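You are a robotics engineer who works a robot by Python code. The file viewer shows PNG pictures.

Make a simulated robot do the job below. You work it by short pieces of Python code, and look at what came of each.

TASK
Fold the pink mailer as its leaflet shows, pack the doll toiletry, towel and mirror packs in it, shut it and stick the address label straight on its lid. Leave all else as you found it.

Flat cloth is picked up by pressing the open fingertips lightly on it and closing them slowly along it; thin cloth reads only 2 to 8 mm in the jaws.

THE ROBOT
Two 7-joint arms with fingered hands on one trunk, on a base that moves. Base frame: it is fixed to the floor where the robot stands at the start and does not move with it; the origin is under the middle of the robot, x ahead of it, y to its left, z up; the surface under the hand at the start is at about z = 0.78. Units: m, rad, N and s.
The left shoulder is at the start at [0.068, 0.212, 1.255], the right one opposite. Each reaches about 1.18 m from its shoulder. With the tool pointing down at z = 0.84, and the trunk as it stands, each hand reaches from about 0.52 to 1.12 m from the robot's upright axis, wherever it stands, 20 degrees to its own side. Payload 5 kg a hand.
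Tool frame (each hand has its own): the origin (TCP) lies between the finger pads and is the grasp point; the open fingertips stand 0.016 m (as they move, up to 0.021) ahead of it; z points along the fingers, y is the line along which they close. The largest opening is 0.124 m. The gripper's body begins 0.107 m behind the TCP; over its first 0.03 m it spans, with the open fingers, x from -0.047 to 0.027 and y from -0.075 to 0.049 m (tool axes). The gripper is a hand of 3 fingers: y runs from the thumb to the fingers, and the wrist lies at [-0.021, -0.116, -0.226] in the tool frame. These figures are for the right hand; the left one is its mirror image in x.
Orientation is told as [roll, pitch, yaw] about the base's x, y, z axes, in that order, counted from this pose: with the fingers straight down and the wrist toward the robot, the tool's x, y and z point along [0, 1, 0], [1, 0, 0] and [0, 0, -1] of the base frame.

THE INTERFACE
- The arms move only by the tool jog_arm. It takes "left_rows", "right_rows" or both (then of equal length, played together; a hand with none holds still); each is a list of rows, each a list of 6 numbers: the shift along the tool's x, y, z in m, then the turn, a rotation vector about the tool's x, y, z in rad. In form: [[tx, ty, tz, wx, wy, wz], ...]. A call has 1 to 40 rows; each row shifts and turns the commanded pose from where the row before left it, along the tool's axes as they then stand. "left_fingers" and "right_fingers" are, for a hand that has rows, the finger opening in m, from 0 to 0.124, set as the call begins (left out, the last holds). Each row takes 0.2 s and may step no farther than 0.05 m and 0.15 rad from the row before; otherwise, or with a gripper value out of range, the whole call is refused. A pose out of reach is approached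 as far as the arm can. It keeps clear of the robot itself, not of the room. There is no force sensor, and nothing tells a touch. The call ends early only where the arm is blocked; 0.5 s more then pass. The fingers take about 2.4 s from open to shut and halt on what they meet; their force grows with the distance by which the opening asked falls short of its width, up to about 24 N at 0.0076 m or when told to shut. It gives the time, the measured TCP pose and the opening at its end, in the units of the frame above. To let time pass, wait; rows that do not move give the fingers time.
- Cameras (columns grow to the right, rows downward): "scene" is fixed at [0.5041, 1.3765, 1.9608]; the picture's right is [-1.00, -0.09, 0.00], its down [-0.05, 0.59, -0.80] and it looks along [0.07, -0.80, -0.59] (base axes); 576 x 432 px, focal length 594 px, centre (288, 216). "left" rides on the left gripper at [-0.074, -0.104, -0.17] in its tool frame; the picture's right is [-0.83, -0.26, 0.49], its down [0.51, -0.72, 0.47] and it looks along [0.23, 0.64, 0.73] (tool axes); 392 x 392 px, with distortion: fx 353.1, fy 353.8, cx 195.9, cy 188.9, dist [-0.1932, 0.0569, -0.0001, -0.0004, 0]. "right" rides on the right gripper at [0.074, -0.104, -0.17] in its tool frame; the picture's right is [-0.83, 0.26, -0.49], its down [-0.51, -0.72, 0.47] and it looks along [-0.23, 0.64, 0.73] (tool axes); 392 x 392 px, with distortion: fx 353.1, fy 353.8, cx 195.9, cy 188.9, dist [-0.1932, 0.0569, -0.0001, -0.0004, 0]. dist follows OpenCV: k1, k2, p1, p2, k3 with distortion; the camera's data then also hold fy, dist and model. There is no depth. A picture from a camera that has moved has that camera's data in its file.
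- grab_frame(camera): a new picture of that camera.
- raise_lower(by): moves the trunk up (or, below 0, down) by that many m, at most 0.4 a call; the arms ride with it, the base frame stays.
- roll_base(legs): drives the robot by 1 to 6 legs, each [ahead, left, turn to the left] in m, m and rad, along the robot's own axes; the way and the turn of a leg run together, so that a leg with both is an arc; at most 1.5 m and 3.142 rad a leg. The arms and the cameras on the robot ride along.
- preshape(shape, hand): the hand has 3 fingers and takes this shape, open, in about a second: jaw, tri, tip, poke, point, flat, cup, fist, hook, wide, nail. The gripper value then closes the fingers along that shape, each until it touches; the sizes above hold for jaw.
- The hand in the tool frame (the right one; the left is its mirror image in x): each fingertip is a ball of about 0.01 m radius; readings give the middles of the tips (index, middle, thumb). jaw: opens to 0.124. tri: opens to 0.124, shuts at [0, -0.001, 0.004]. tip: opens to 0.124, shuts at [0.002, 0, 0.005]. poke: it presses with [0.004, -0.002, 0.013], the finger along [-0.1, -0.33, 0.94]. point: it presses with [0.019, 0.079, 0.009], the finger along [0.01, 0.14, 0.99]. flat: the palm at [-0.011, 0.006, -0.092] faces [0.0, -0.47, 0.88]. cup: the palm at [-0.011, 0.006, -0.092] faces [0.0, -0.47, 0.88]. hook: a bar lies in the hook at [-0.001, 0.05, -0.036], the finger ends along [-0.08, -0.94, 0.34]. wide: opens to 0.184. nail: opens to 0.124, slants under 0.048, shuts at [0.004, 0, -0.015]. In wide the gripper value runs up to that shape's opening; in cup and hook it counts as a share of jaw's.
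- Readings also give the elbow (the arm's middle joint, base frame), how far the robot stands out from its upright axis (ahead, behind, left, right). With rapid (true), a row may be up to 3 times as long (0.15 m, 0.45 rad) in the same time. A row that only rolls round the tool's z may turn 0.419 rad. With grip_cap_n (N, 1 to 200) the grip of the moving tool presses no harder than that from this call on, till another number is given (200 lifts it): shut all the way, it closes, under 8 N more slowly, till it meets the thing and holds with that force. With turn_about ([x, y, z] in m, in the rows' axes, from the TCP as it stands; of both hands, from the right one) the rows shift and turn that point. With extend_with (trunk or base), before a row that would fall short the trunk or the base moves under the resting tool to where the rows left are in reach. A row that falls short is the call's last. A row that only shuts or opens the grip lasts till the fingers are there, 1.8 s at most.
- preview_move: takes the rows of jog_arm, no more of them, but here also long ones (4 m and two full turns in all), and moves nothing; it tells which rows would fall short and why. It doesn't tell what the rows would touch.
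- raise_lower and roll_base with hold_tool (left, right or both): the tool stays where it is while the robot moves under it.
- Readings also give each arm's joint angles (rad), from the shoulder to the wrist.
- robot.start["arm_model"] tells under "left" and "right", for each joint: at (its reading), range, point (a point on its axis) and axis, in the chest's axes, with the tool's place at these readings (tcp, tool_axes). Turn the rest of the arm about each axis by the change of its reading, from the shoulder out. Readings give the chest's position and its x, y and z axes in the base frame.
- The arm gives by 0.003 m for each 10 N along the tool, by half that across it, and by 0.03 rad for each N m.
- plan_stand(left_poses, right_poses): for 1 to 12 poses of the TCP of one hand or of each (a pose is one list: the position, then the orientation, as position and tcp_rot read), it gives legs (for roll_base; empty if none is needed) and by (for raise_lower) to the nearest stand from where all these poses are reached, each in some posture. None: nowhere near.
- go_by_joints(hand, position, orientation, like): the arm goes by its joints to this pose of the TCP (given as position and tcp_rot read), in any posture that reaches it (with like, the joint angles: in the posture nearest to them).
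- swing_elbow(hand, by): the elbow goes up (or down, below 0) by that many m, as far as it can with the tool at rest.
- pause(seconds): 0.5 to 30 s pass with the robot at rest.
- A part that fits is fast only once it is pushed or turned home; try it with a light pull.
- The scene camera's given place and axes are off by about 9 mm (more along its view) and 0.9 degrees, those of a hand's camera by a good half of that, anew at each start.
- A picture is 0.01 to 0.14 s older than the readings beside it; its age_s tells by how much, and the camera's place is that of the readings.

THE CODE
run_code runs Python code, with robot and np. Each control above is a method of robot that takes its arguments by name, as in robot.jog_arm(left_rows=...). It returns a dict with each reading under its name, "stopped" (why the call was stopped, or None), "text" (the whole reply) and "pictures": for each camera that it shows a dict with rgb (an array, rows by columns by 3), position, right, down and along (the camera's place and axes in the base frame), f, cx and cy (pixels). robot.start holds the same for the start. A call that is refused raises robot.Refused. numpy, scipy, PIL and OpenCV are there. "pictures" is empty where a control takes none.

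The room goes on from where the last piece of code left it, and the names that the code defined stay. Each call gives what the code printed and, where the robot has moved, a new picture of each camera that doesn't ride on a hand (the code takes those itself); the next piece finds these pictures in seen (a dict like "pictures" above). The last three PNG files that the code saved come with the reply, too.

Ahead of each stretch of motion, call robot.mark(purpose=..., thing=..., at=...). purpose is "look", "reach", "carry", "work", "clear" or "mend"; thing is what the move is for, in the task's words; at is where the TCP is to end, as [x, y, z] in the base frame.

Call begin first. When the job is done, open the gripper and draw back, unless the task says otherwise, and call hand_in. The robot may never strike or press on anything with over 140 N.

Request:
begin()

```text
The code runs in /workdir/runs/start0.
t: 0.0
left_position: [0.7731, -0.1387, 0.9876]
left_tcp_rot: [0.0, 0.001, -0.001]
left_opening: 0.1238
left_shape: jaw
left_fingertips: [[-0.0085, 0.071, 0.004], [0.0153, 0.0708, 0.0052], [-0.0002, -0.0723, 0.0021]]
left_joint angles: [1.459, 0.12, -0.949, 1.655, 0.368, -1.765, 0.979]
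left_elbow: [0.4838, 0.2418, 1.0171]
right_position: [0.5171, -0.5555, 0.9636]
right_tcp_rot: [0.0, -0.002, -0.001]
right_opening: 0.1235
right_shape: jaw
right_fingertips: [[0.0088, 0.0721, 0.0034], [-0.0162, 0.0717, 0.0056], [-0.0004, -0.072, 0.0019]]
right_joint angles: [0.208, 0.848, 0.644, 2.161, 1.007, -1.52, 0.087]
right_elbow: [0.0237, -0.5839, 0.9582]
trunk travel left (down, up): [-0.448, 0.115]
robot x, y, heading: [0.002, 0.001, 0.0]
stands out: [0.869, 0.26, 0.321, 0.674]
chest position: [0.0508, 0.0002, 1.2636]
chest axes: [[0.8998, 0.0, -0.4362], [0.0, 1.0, 0.0], [0.4362, 0.0, 0.8998]]
at 0 s; pictures: scene
```

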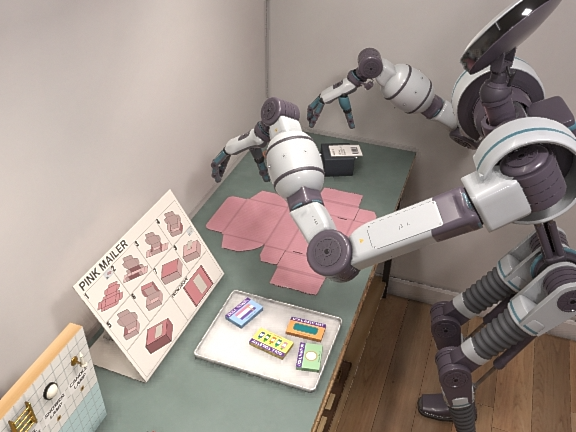

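```python
from PIL import Image
import cv2, json
print(robot.start.keys())
for k,v in robot.start.items():
    if k not in('pictures','text'): print(k, v)
P={}
for c in ['scene','left','right']:
    r=robot.grab_frame(camera=c)
    p=r['pictures'][c]; P[c]=p
    print(c,{k:v for k,v in p.items() if k!='rgb'})
    im=Image.fromarray(p['rgb']); im=im.resize((im.width*2,im.height*2),Image.LANCZOS); im.save(f'{c}0.png')
```

```text
dict_keys(['stopped', 'text', 't', 'left_position', 'left_tcp_rot', 'left_opening', 'left_shape', 'left_fingertips', 'left_joint angles', 'left_elbow', 'right_position', 'right_tcp_rot', 'right_opening', 'right_shape', 'right_fingertips', 'right_joint angles', 'right_elbow', 'trunk travel left (down, up)', 'robot x, y, heading', 'stands out', 'chest position', 'chest axes', 'pictures', 'arm_model'])
stopped None
t 0.0
left_position [0.7731, -0.1387, 0.9876]
left_tcp_rot [0.0, 0.001, -0.001]
left_opening 0.1238
left_shape jaw
left_fingertips [[-0.0085, 0.071, 0.004], [0.0153, 0.0708, 0.0052], [-0.0002, -0.0723, 0.0021]]
left_joint angles [1.459, 0.12, -0.949, 1.655, 0.368, -1.765, 0.979]
left_elbow [0.4838, 0.2418, 1.0171]
right_position [0.5171, -0.5555, 0.9636]
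right_tcp_rot [0.0, -0.002, -0.001]
right_opening 0.1235
right_shape jaw
right_fingertips [[0.0088, 0.0721, 0.0034], [-0.0162, 0.0717, 0.0056], [-0.0004, -0.072, 0.0019]]
right_joint angles [0.208, 0.848, 0.644, 2.161, 1.007, -1.52, 0.087]
right_elbow [0.0237, -0.5839, 0.9582]
trunk travel left (down, up) [-0.448, 0.115]
robot x, y, heading [0.002, 0.001, 0.0]
stands out [0.869, 0.26, 0.321, 0.674]
chest position [0.0508, 0.0002, 1.2636]
chest axes [[0.8998, 0.0, -0.4362], [0.0, 1.0, 0.0], [0.4362, 0.0, 0.8998]]
arm_model {'left': {'at': [1.45997, 0.12025, -0.94894, 1.65475, 0.36896, -1.76523, 0.97861], 'range': [[-1.15192, 2.96706], [-0.40143, 2.56563], [-2.56563, 2.56563], [0.03491, 2.51327], [-2.86234, 2.86234], [-2.00713, 2.00713], [-3.00197, 3.00197]], 'point': [[0.02, 0.1279, 0.0], [0.02, 0.2117, 0.0], [0.1616, 0.2289, -0.0158], [0.4978, 0.2401, -0.0321], [0.5446, 0.1269, 0.0469], [0.5681, -0.1175, 0.2197], [0.617, -0.1175, 0.1946]], 'axis': [[0.0, -1.0, 0.0], [0.1106, 0.0, 0.9939], [-0.9867, -0.12, 0.1098], [-0.0205, -0.5783, -0.8156], [-0.078, 0.8142, -0.5753], [-0.3785, -0.5581, -0.7384], [-0.8898, -0.0002, 0.4563]], 'slides': [False, False, False, False, False, False, False], 'tcp': [0.7706, -0.1388, 0.0673], 'tool_axes': [[-0.0001, 1.0, 0.0002], [0.8999, 0.0, 0.4361], [0.4361, 0.0003, -0.8999]]}, 'right': {'at': [0.20787, 0.84875, 0.64333, 2.16037, 1.00636, -1.52018, 0.08796], 'range': [[-1.15192, 2.96706], [-0.40143, 2.56563], [-2.56563, 2.56563], [0.03491, 2.51327], [-2.86234, 2.86234], [-2.00713, 2.00713], [-3.00197, 3.00197]], 'point': [[0.02, -0.128, 0.0], [0.02, -0.2117, 0.0], [0.0396, -0.3195, -0.0928], [0.11, -0.585, -0.2876], [0.1982, -0.6029, -0.1729], [0.3476, -0.5766, 0.0862], [0.3966, -0.5766, 0.0612]], 'axis': [[0.0, -1.0, 0.0], [-0.9785, 0.0, -0.2064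], [0.1364, -0.7505, -0.6466], [-0.7108, -0.5288, 0.4638], [0.4977, 0.0878, 0.8629], [0.0397, -0.9961, 0.0784], [0.8905, -0.0004, -0.455]], 'slides': [False, False, False, False, False, False, False], 'tcp': [0.5504, -0.5553, -0.0659], 'tool_axes': [[0.0003, 1.0, -0.0003], [0.8993, -0.0001, 0.4373], [0.4373, -0.0004, -0.8993]]}}
scene {'position': array([0.5041, 1.3765, 1.9608]), 'right': array([-0.996 , -0.0891,  0.    ]), 'down': array([-0.053 ,  0.5926, -0.8037]), 'along': array([ 0.0716, -0.8005, -0.595 ]), 'f': 593.5, 'cx': 288.0, 'cy': 216.0, 'age_s': 0.088}
left {'position': array([ 0.6691, -0.2129,  1.1582]), 'right': array([-0.262 , -0.8296, -0.4931]), 'down': array([-0.7223,  0.5074, -0.4698]), 'along': array([ 0.6399,  0.233 , -0.7323]), 'f': 353.1, 'cx': 195.9, 'cy': 188.9, 'fy': 353.8, 'dist': array([-1.932e-01,  5.690e-02, -1.000e-04, -4.000e-04,  0.000e+00]), 'model': 'radial', 'age_s': 0.05}
right {'position': array([ 0.4119, -0.4826,  1.1345]), 'right': array([ 0.2621, -0.8305,  0.4916]), 'down': array([-0.7205, -0.5073, -0.4728]), 'along': array([ 0.6419, -0.2302, -0.7313]), 'f': 353.1, 'cx': 195.9, 'cy': 188.9, 'fy': 353.8, 'dist': array([-1.932e-01,  5.690e-02, -1.000e-04, -4.000e-04,  0.000e+00]), 'model': 'radial', 'age_s': 0.049}
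at 0 s; pictures: scene0.png, left0.png, right0.png
```

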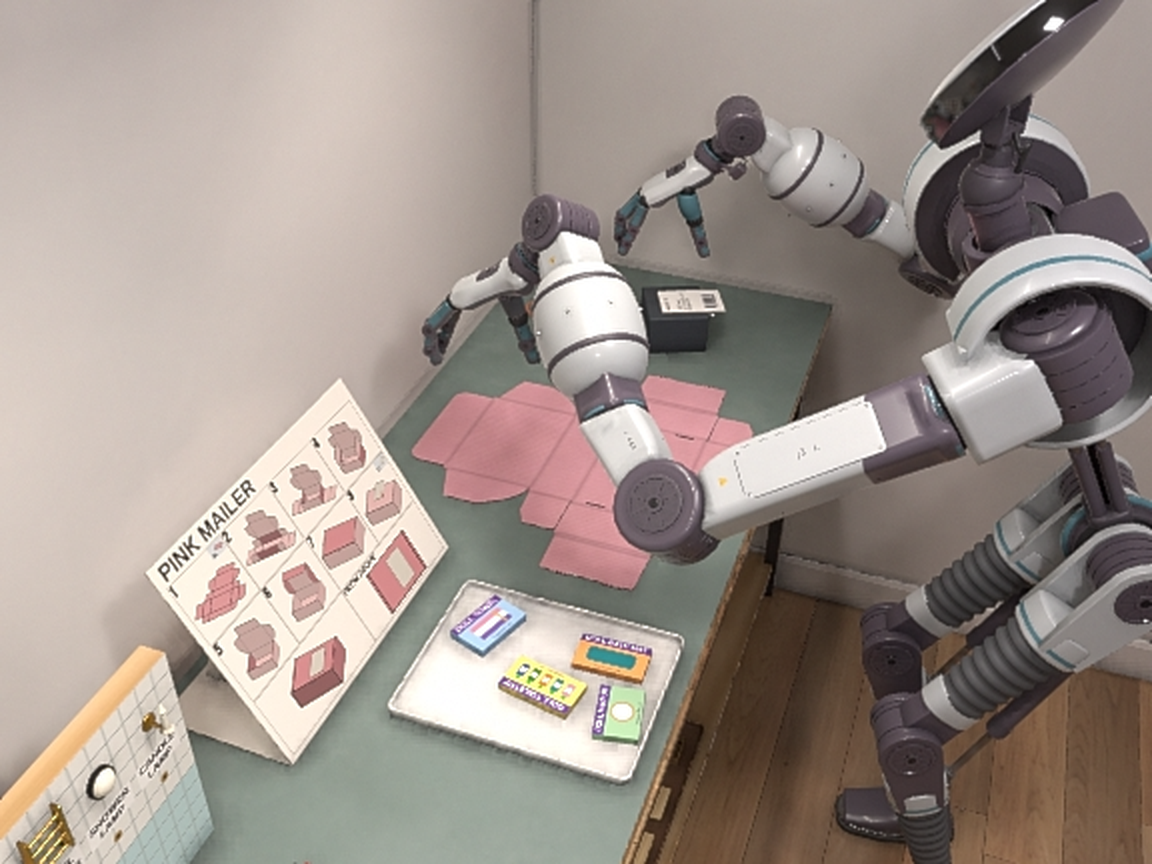

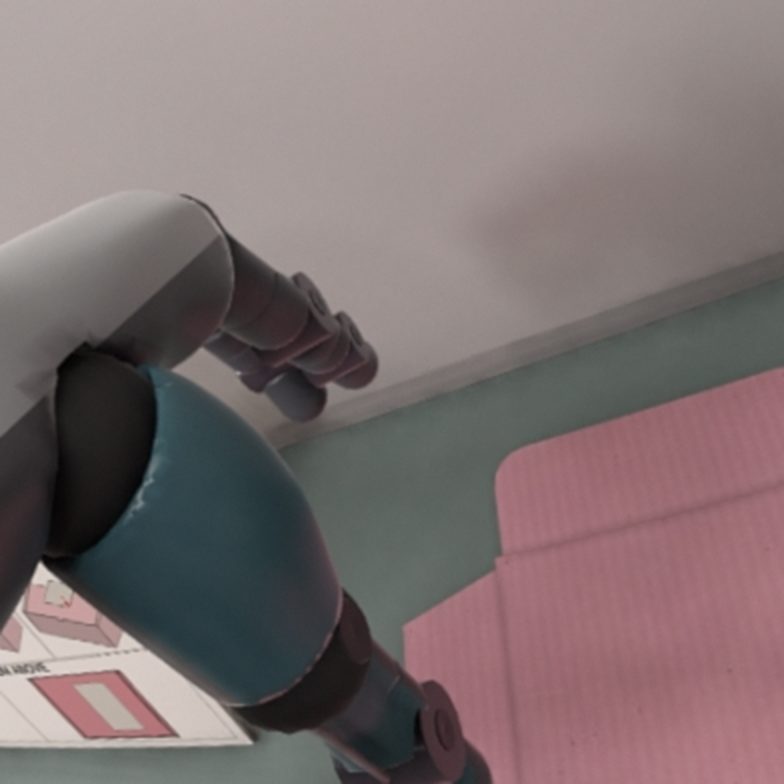

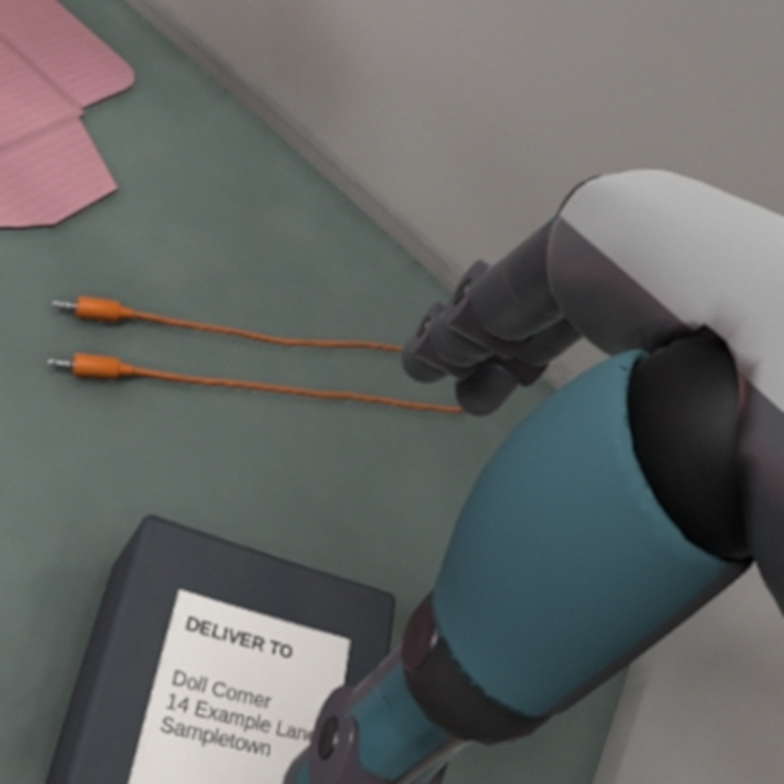

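```python
from scipy.spatial.transform import Rotation as Rot
np.set_printoptions(precision=4,suppress=True,linewidth=160)
def grab(c,n=1):
    ps=[robot.grab_frame(camera=c)['pictures'][c] for i in range(n)]
    p=dict(ps[-1]); p['rgb']=np.mean([q['rgb'].astype(float) for q in ps],0).round().astype(np.uint8); return p
def proj(p,X):
    X=np.asarray(X,float); d=X-p['position']
    x=d@p['right'];y=d@p['down'];z=d@p['along']
    x=x/z;y=y/z
    if 'dist' in p:
        k1,k2,p1,p2,k3=p['dist']; r2=x*x+y*y; s=1+k1*r2+k2*r2*r2
        x,y=x*s+2*p1*x*y+p2*(r2+2*x*x), y*s+p1*(r2+2*y*y)+2*p2*x*y
    return np.stack([p['cx']+p['f']*x,p['cy']+p.get('fy',p['f'])*y],-1)
def ray(p,u,v):
    x=(u-p['cx'])/p['f'];y=(v-p['cy'])/p.get('fy',p['f'])
    if 'dist' in p:
        k1,k2=p['dist'][:2]; x0,y0=x,y
        for i in range(20):
            r2=x*x+y*y; s=1+k1*r2+k2*r2*r2; x=x0/s;y=y0/s
    d=x*p['right']+y*p['down']+p['along']; return d/np.linalg.norm(d)
def hit(p,u,v,z=0.78):
    d=ray(p,u,v); return p['position']+d*(z-p['position'][2])/d[2]
def topview(p,x0,x1,y0,y1,z=0.78,s=2000,grid=0.05):
    H=int((x1-x0)*s);W=int((y1-y0)*s)
    xs=x1-np.arange(H)/s; ys=y1-np.arange(W)/s
    X=np.stack([np.repeat(xs[:,None],W,1),np.repeat(ys[None],H,0),np.full((H,W),z)],-1)
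    uv=proj(p,X).astype(np.float32)
    d=X-p['position']; zz=d@p['along']; bad=(zz<0.02)|(np.hypot(d@p['right'],d@p['down'])>1.1*zz)
    uv[bad]=-100
    im=cv2.remap(p['rgb'],uv[...,0]-0.5,uv[...,1]-0.5,cv2.INTER_CUBIC)
    if grid:
        for x in np.arange(np.ceil(x0/grid)*grid,x1,grid):
            r=int(round((x1-x)*s)); cv2.putText(im,f'{x:.2f}',(2,r-2),0,0.4,(255,255,0),1)
            for y in np.arange(np.ceil(y0/grid)*grid,y1,grid):
                c=int(round((y1-y)*s)); cv2.drawMarker(im,(c,r),(0,255,255),cv2.MARKER_CROSS,7,1)
        for y in np.arange(np.ceil(y0/grid)*grid,y1,grid):
            c=int(round((y1-y)*s)); cv2.putText(im,f'{y:.2f}',(c+2,12),0,0.4,(255,255,0),1)
    return im
def save(im,n,k=1):
    im=Image.fromarray(im)
    if k!=1: im=im.resize((int(im.width*k),int(im.height*k)),Image.LANCZOS)
    im.save(n)
S0=grab('scene',8)
save(topview(S0,0.2,1.1,-0.8,0.8,s=900,grid=0.1),'top.png')
src=np.float32([[146,571],[341,378],[449,546],[291,764]])/2
M=cv2.getPerspectiveTransform(src-0.5,np.float32([[0,0],[1200,0],[1200,850],[0,850]]))
save(cv2.warpPerspective(S0['rgb'],M,(1200,850),flags=cv2.INTER_CUBIC),'leaf.png')
save(S0['rgb'][280:400,185:350],'tray.png',6)
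```

```text
at 0 s; pictures: top.png, leaf.png, tray.png
```

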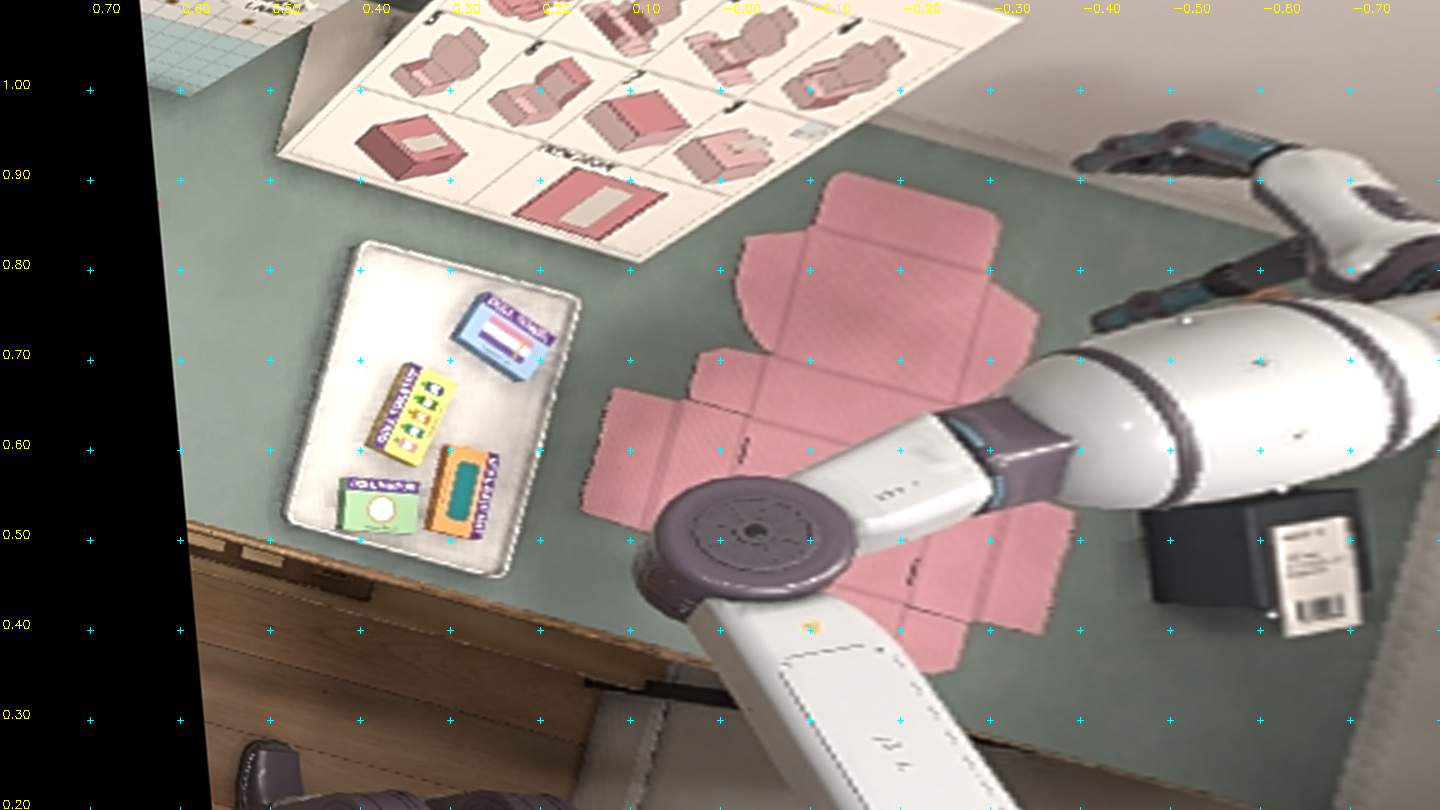

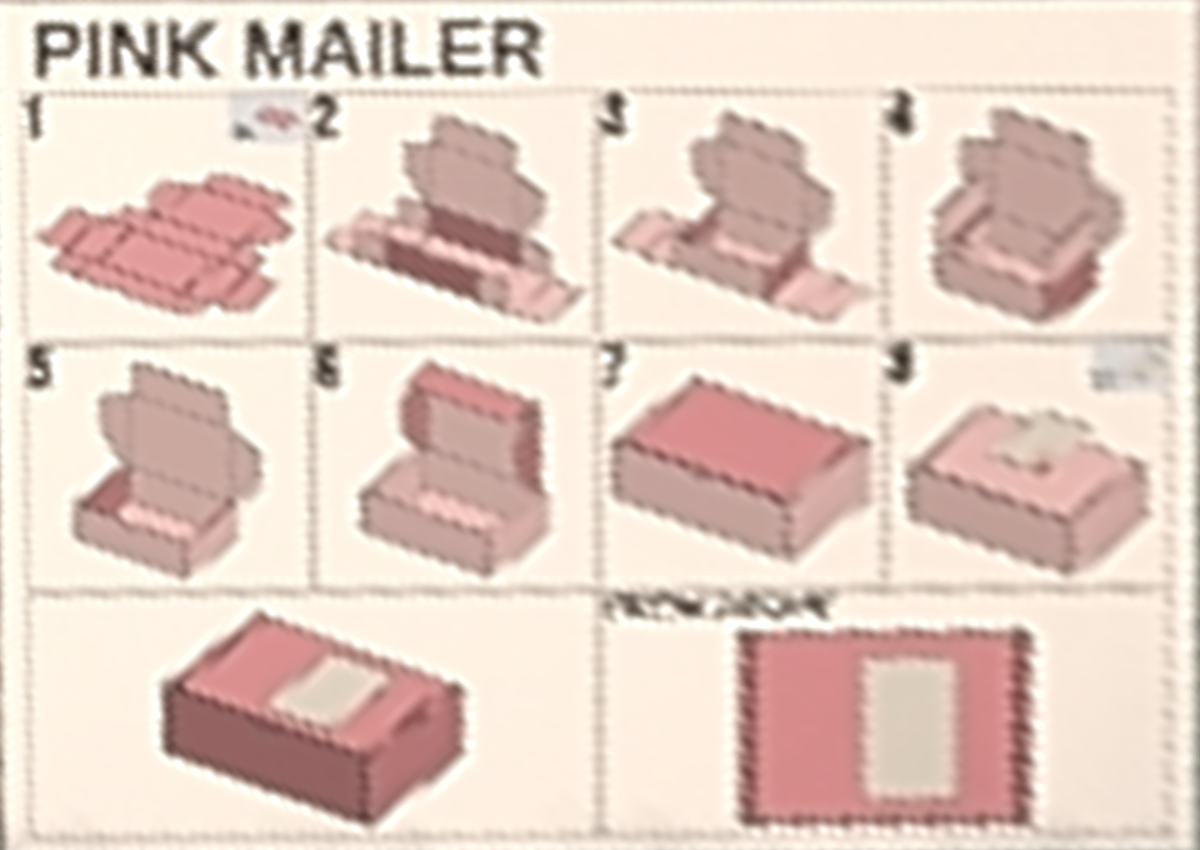

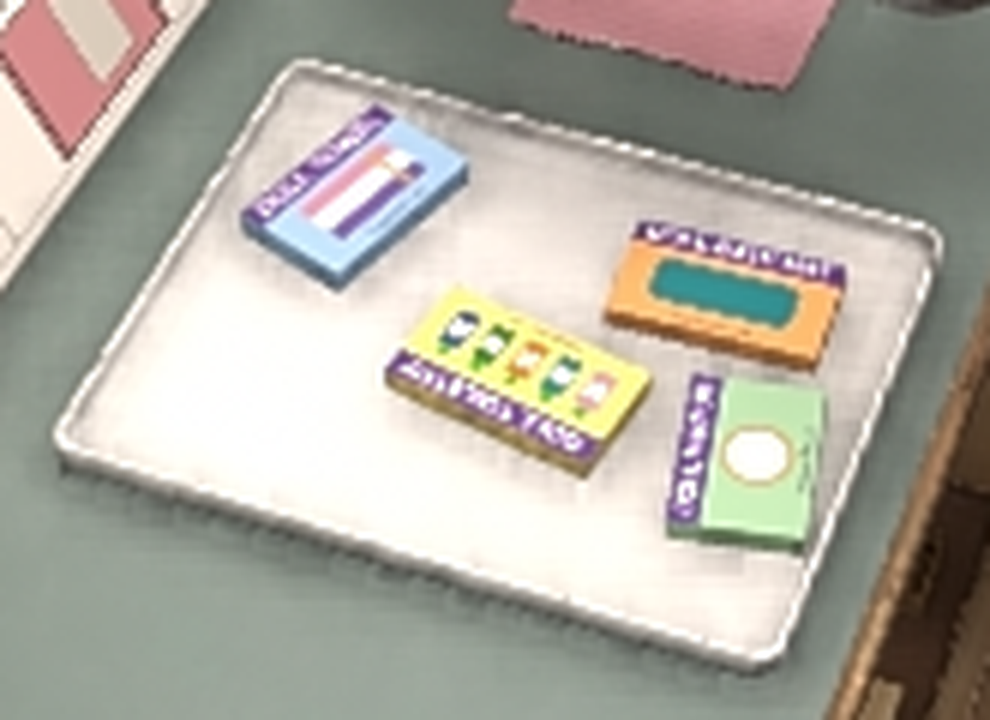

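```python
save(S0['rgb'][175:305,195:390],'blank.png',7)
save(S0['rgb'][125:190,300:380],'label.png',10)
th=np.radians(-14)
U=np.array([np.cos(th),np.sin(th),0]);V=np.array([-np.sin(th),np.cos(th),0]);C=np.array([0.535,-0.12,0.78])
for n,(u,v,z) in dict(base1=(392,294,0),base2=(430,304,0),tablecorner=(415,152,0.78),tableback=(310,134,.78),tb2=(210,192,.78),tfront=(320,420,.78)).items():
    X=hit(S0,u,v,z); print(n,X,(X-C)@U,(X-C)@V)
L0=grab('left',6);R0=grab('right',6)
a=topview(L0,0.65,1.05,-0.45,0.2,s=1400);b=topview(R0,0.4,1.0,-0.75,-0.1,s=1400)
save(np.vstack([a,b[:,:a.shape[1]]]) if b.shape[1]>=a.shape[1] else np.vstack([a[:,:b.shape[1]],b]),'tops.png')
```

```text
base1 [ 0.1965 -0.6895  0.    ] -0.19062084372476784 -0.634509177506537
base2 [ 0.0248 -0.6386  0.    ] -0.3695483909692929 -0.6266352128308355
tablecorner [ 0.1886 -0.6757  0.78  ] -0.20165518694226403 -0.6229882242235597
tableback [ 0.6066 -0.7844  0.78  ] 0.23020027859466294 -0.6273957551305995
tb2 [ 0.9337 -0.3296  0.78  ] 0.43755524495726816 -0.10695577463451257
tfront [0.5037 0.5611 0.78  ] -0.19518389019212273 0.6533248583791859
at 0 s; pictures: blank.png, label.png, tops.png
```

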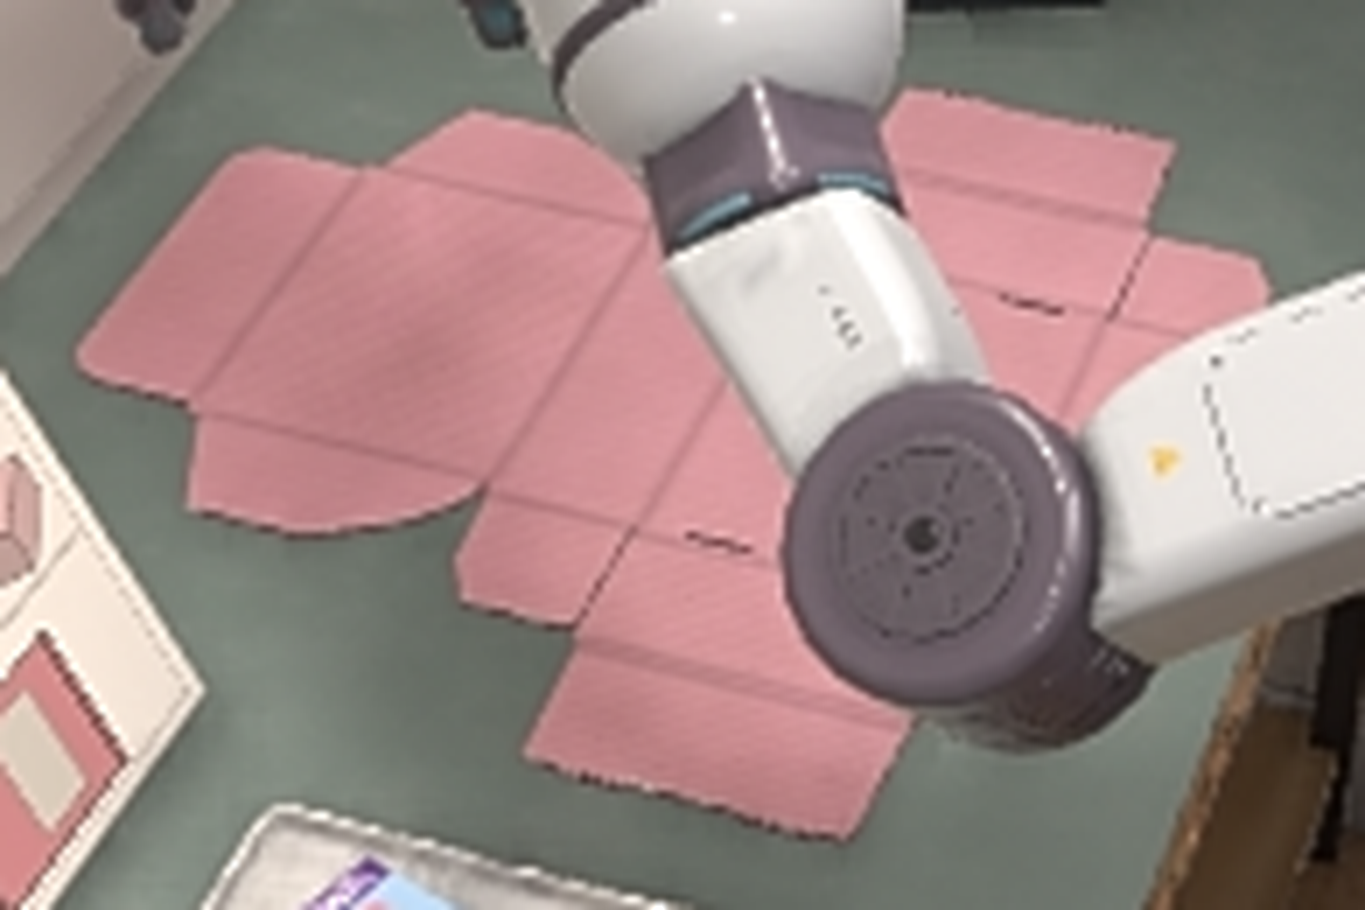

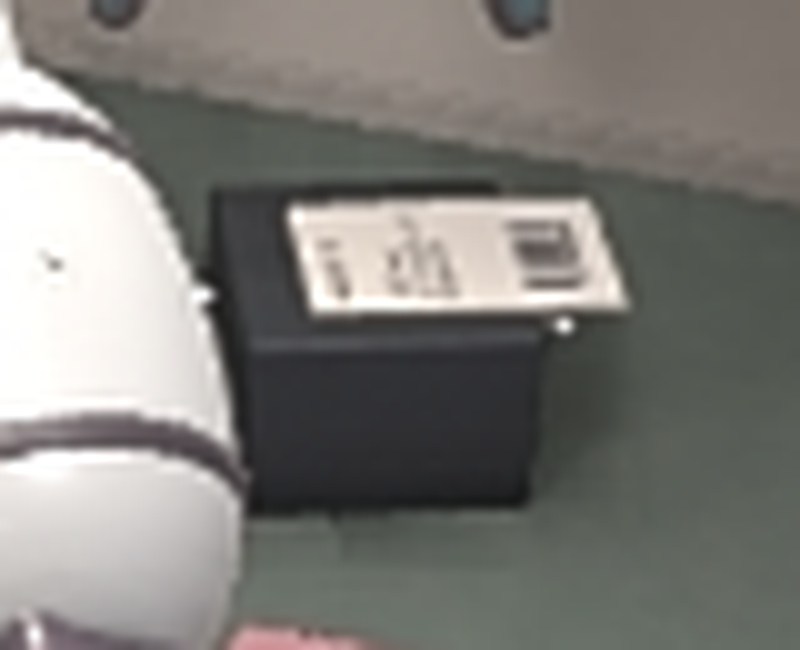

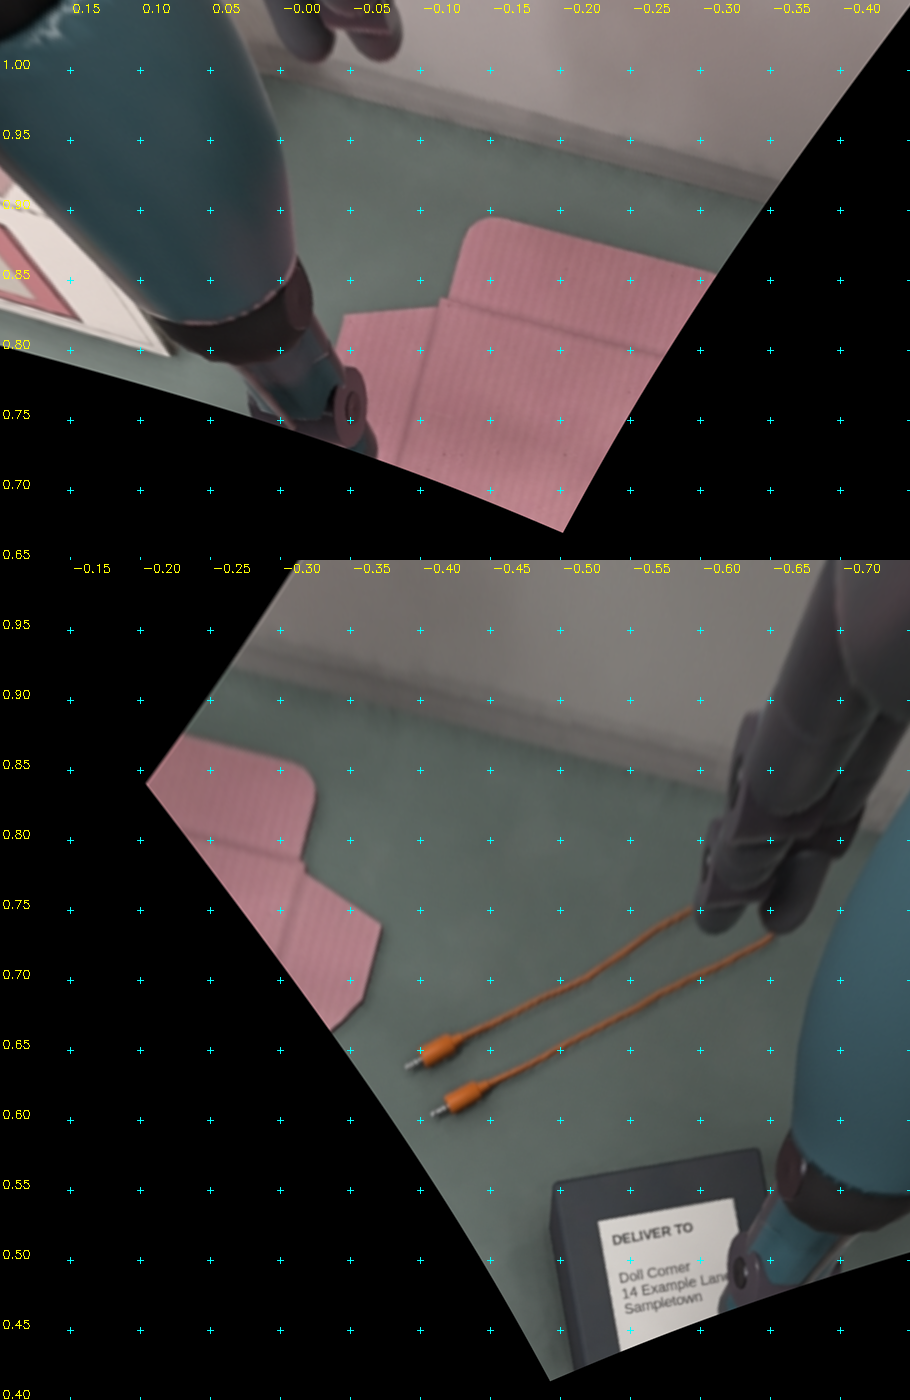

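```python
R00=np.array([[0,1,0],[1,0,0],[0,0,-1.]]).T
def rpy2R(r): return Rot.from_euler('xyz',r).as_matrix()@R00
def R2rpy(R): return Rot.from_matrix(R@R00.T).as_euler('xyz')
LOG=[]
def pose(r,h): return np.array(r[h+'_position']),rpy2R(r[h+'_tcp_rot'])
tgt=C-0.75*U+0.04*V
A=np.array([[np.sin(th),-(1-np.cos(th))],[1-np.cos(th),np.sin(th)]])/th
leg=np.linalg.solve(A,tgt[:2]-[0.002,0.001]); print(tgt,leg)
PIC={'L0':L0,'R0':R0,'S0':S0}; RD={'L0':robot.start,'R0':robot.start,'S0':robot.start}
robot.mark(purpose='reach',thing='pink mailer',at=list(map(float,tgt+0.773*U-0.139*V+[0,0,0.208])))
r=robot.roll_base(legs=[[float(leg[0]),float(leg[1]),float(th)]])
print(r['text'])
def snap(tag,cams='LRS',n=4):
    for c in cams:
        cam={'L':'left','R':'right','S':'scene'}[c]
        PIC[c+tag]=grab(cam,n); RD[c+tag]=robot.grab_frame(camera=cam)
snap('1')
save(np.hstack([PIC['L1']['rgb'],PIC['R1']['rgb']]),'h.png',2)
print(RD['L1'].keys())
```

```text
[-0.183   0.1003  0.78  ] [-0.1962  0.0762]
t: 2.3
left_position: [0.5352, -0.2137, 0.9871]
left_tcp_rot: [-0.001, 0.001, -0.232]
left_opening: 0.1237
left_shape: jaw
left_fingertips: [[-0.0085, 0.071, 0.004], [0.0153, 0.0708, 0.0052], [-0.0002, -0.0723, 0.0021]]
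left_joint angles: [1.459, 0.12, -0.949, 1.655, 0.368, -1.765, 0.979]
left_elbow: [0.3395, 0.2244, 1.0195]
right_position: [0.1909, -0.5606, 0.9633]
right_tcp_rot: [-0.001, -0.002, -0.232]
right_opening: 0.1239
right_shape: jaw
right_fingertips: [[0.0088, 0.0721, 0.0034], [-0.0162, 0.0717, 0.0056], [-0.0004, -0.072, 0.0019]]
right_joint angles: [0.208, 0.848, 0.644, 2.161, 1.007, -1.52, 0.087]
right_elbow: [-0.2962, -0.4769, 0.9571]
trunk travel left (down, up): [-0.448, 0.115]
robot x, y, heading: [-0.185, 0.0949, -0.229]
stands out: [0.869, 0.26, 0.321, 0.675]
chest position: [-0.1364, 0.0861, 1.2632]
chest axes: [[0.8759, -0.2047, -0.4369], [0.2277, 0.9737, 0.0002], [0.4254, -0.0997, 0.8995]]
dict_keys(['stopped', 'text', 'taken', 'pictures'])
at 2 s; pictures: scene, h.png
```

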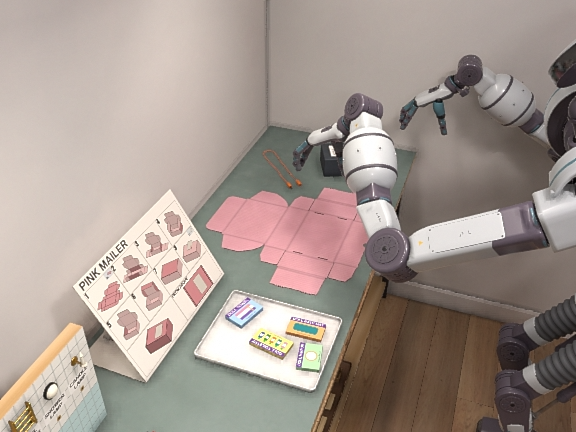

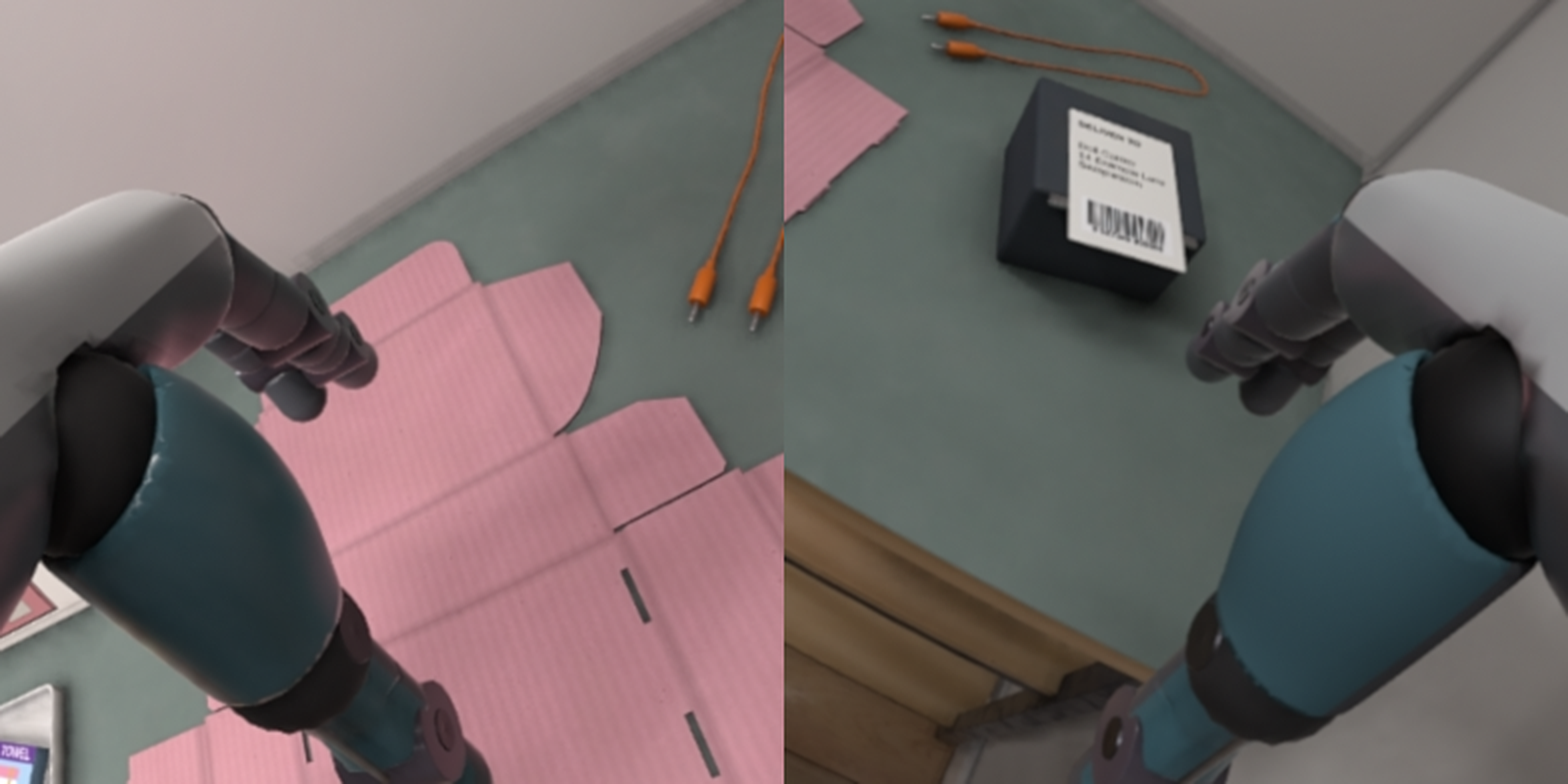

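```python
ST={'0':robot.start,'1':r}
Z=np.array([0,0,1.])
def W(u,v,w): return C+np.multiply.outer(u,U)+np.multiply.outer(v,V)+np.multiply.outer(w,Z)
def B(X): d=np.asarray(X)-C; return np.stack([d@U,d@V,d@Z],-1)
def topb(p,u0,u1,v0,v1,w=0.0,s=2000,grid=0.05):
    H=int((u1-u0)*s);Wd=int((v1-v0)*s)
    us=u1-np.arange(H)/s; vs=v1-np.arange(Wd)/s
    X=W(np.repeat(us[:,None],Wd,1),np.repeat(vs[None],H,0),np.full((H,Wd),w))
    uv=proj(p,X).astype(np.float32)
    d=X-p['position']; zz=d@p['along']; bad=(zz<0.02)|(np.hypot(d@p['right'],d@p['down'])>1.1*zz)
    uv[bad]=-100
    im=cv2.remap(p['rgb'],uv[...,0]-0.5,uv[...,1]-0.5,cv2.INTER_CUBIC)
    if grid:
        for x in np.arange(np.ceil(u0/grid)*grid,u1,grid):
            r=int(round((u1-x)*s)); cv2.putText(im,f'{x:.2f}',(2,r-2),0,0.4,(255,255,0),1)
            for y in np.arange(np.ceil(v0/grid)*grid,v1,grid):
                c=int(round((v1-y)*s)); cv2.drawMarker(im,(c,r),(0,255,255),cv2.MARKER_CROSS,7,1)
        for y in np.arange(np.ceil(v0/grid)*grid,v1,grid):
            c=int(round((v1-y)*s)); cv2.putText(im,f'{y:.2f}',(c+2,12),0,0.4,(255,255,0),1)
    return im
save(topb(PIC['S1'],-0.22,0.42,-0.32,0.32,w=0.002,s=2000),'t1.png')
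save(topb(PIC['L1'],-0.22,0.42,-0.32,0.32,w=0.002,s=2000),'t2.png')
save(topb(PIC['R1'],-0.22,0.42,-0.64,0.0,w=0.002,s=2000),'t3.png')
```

```text
at 2 s; pictures: t1.png, t2.png, t3.png
```

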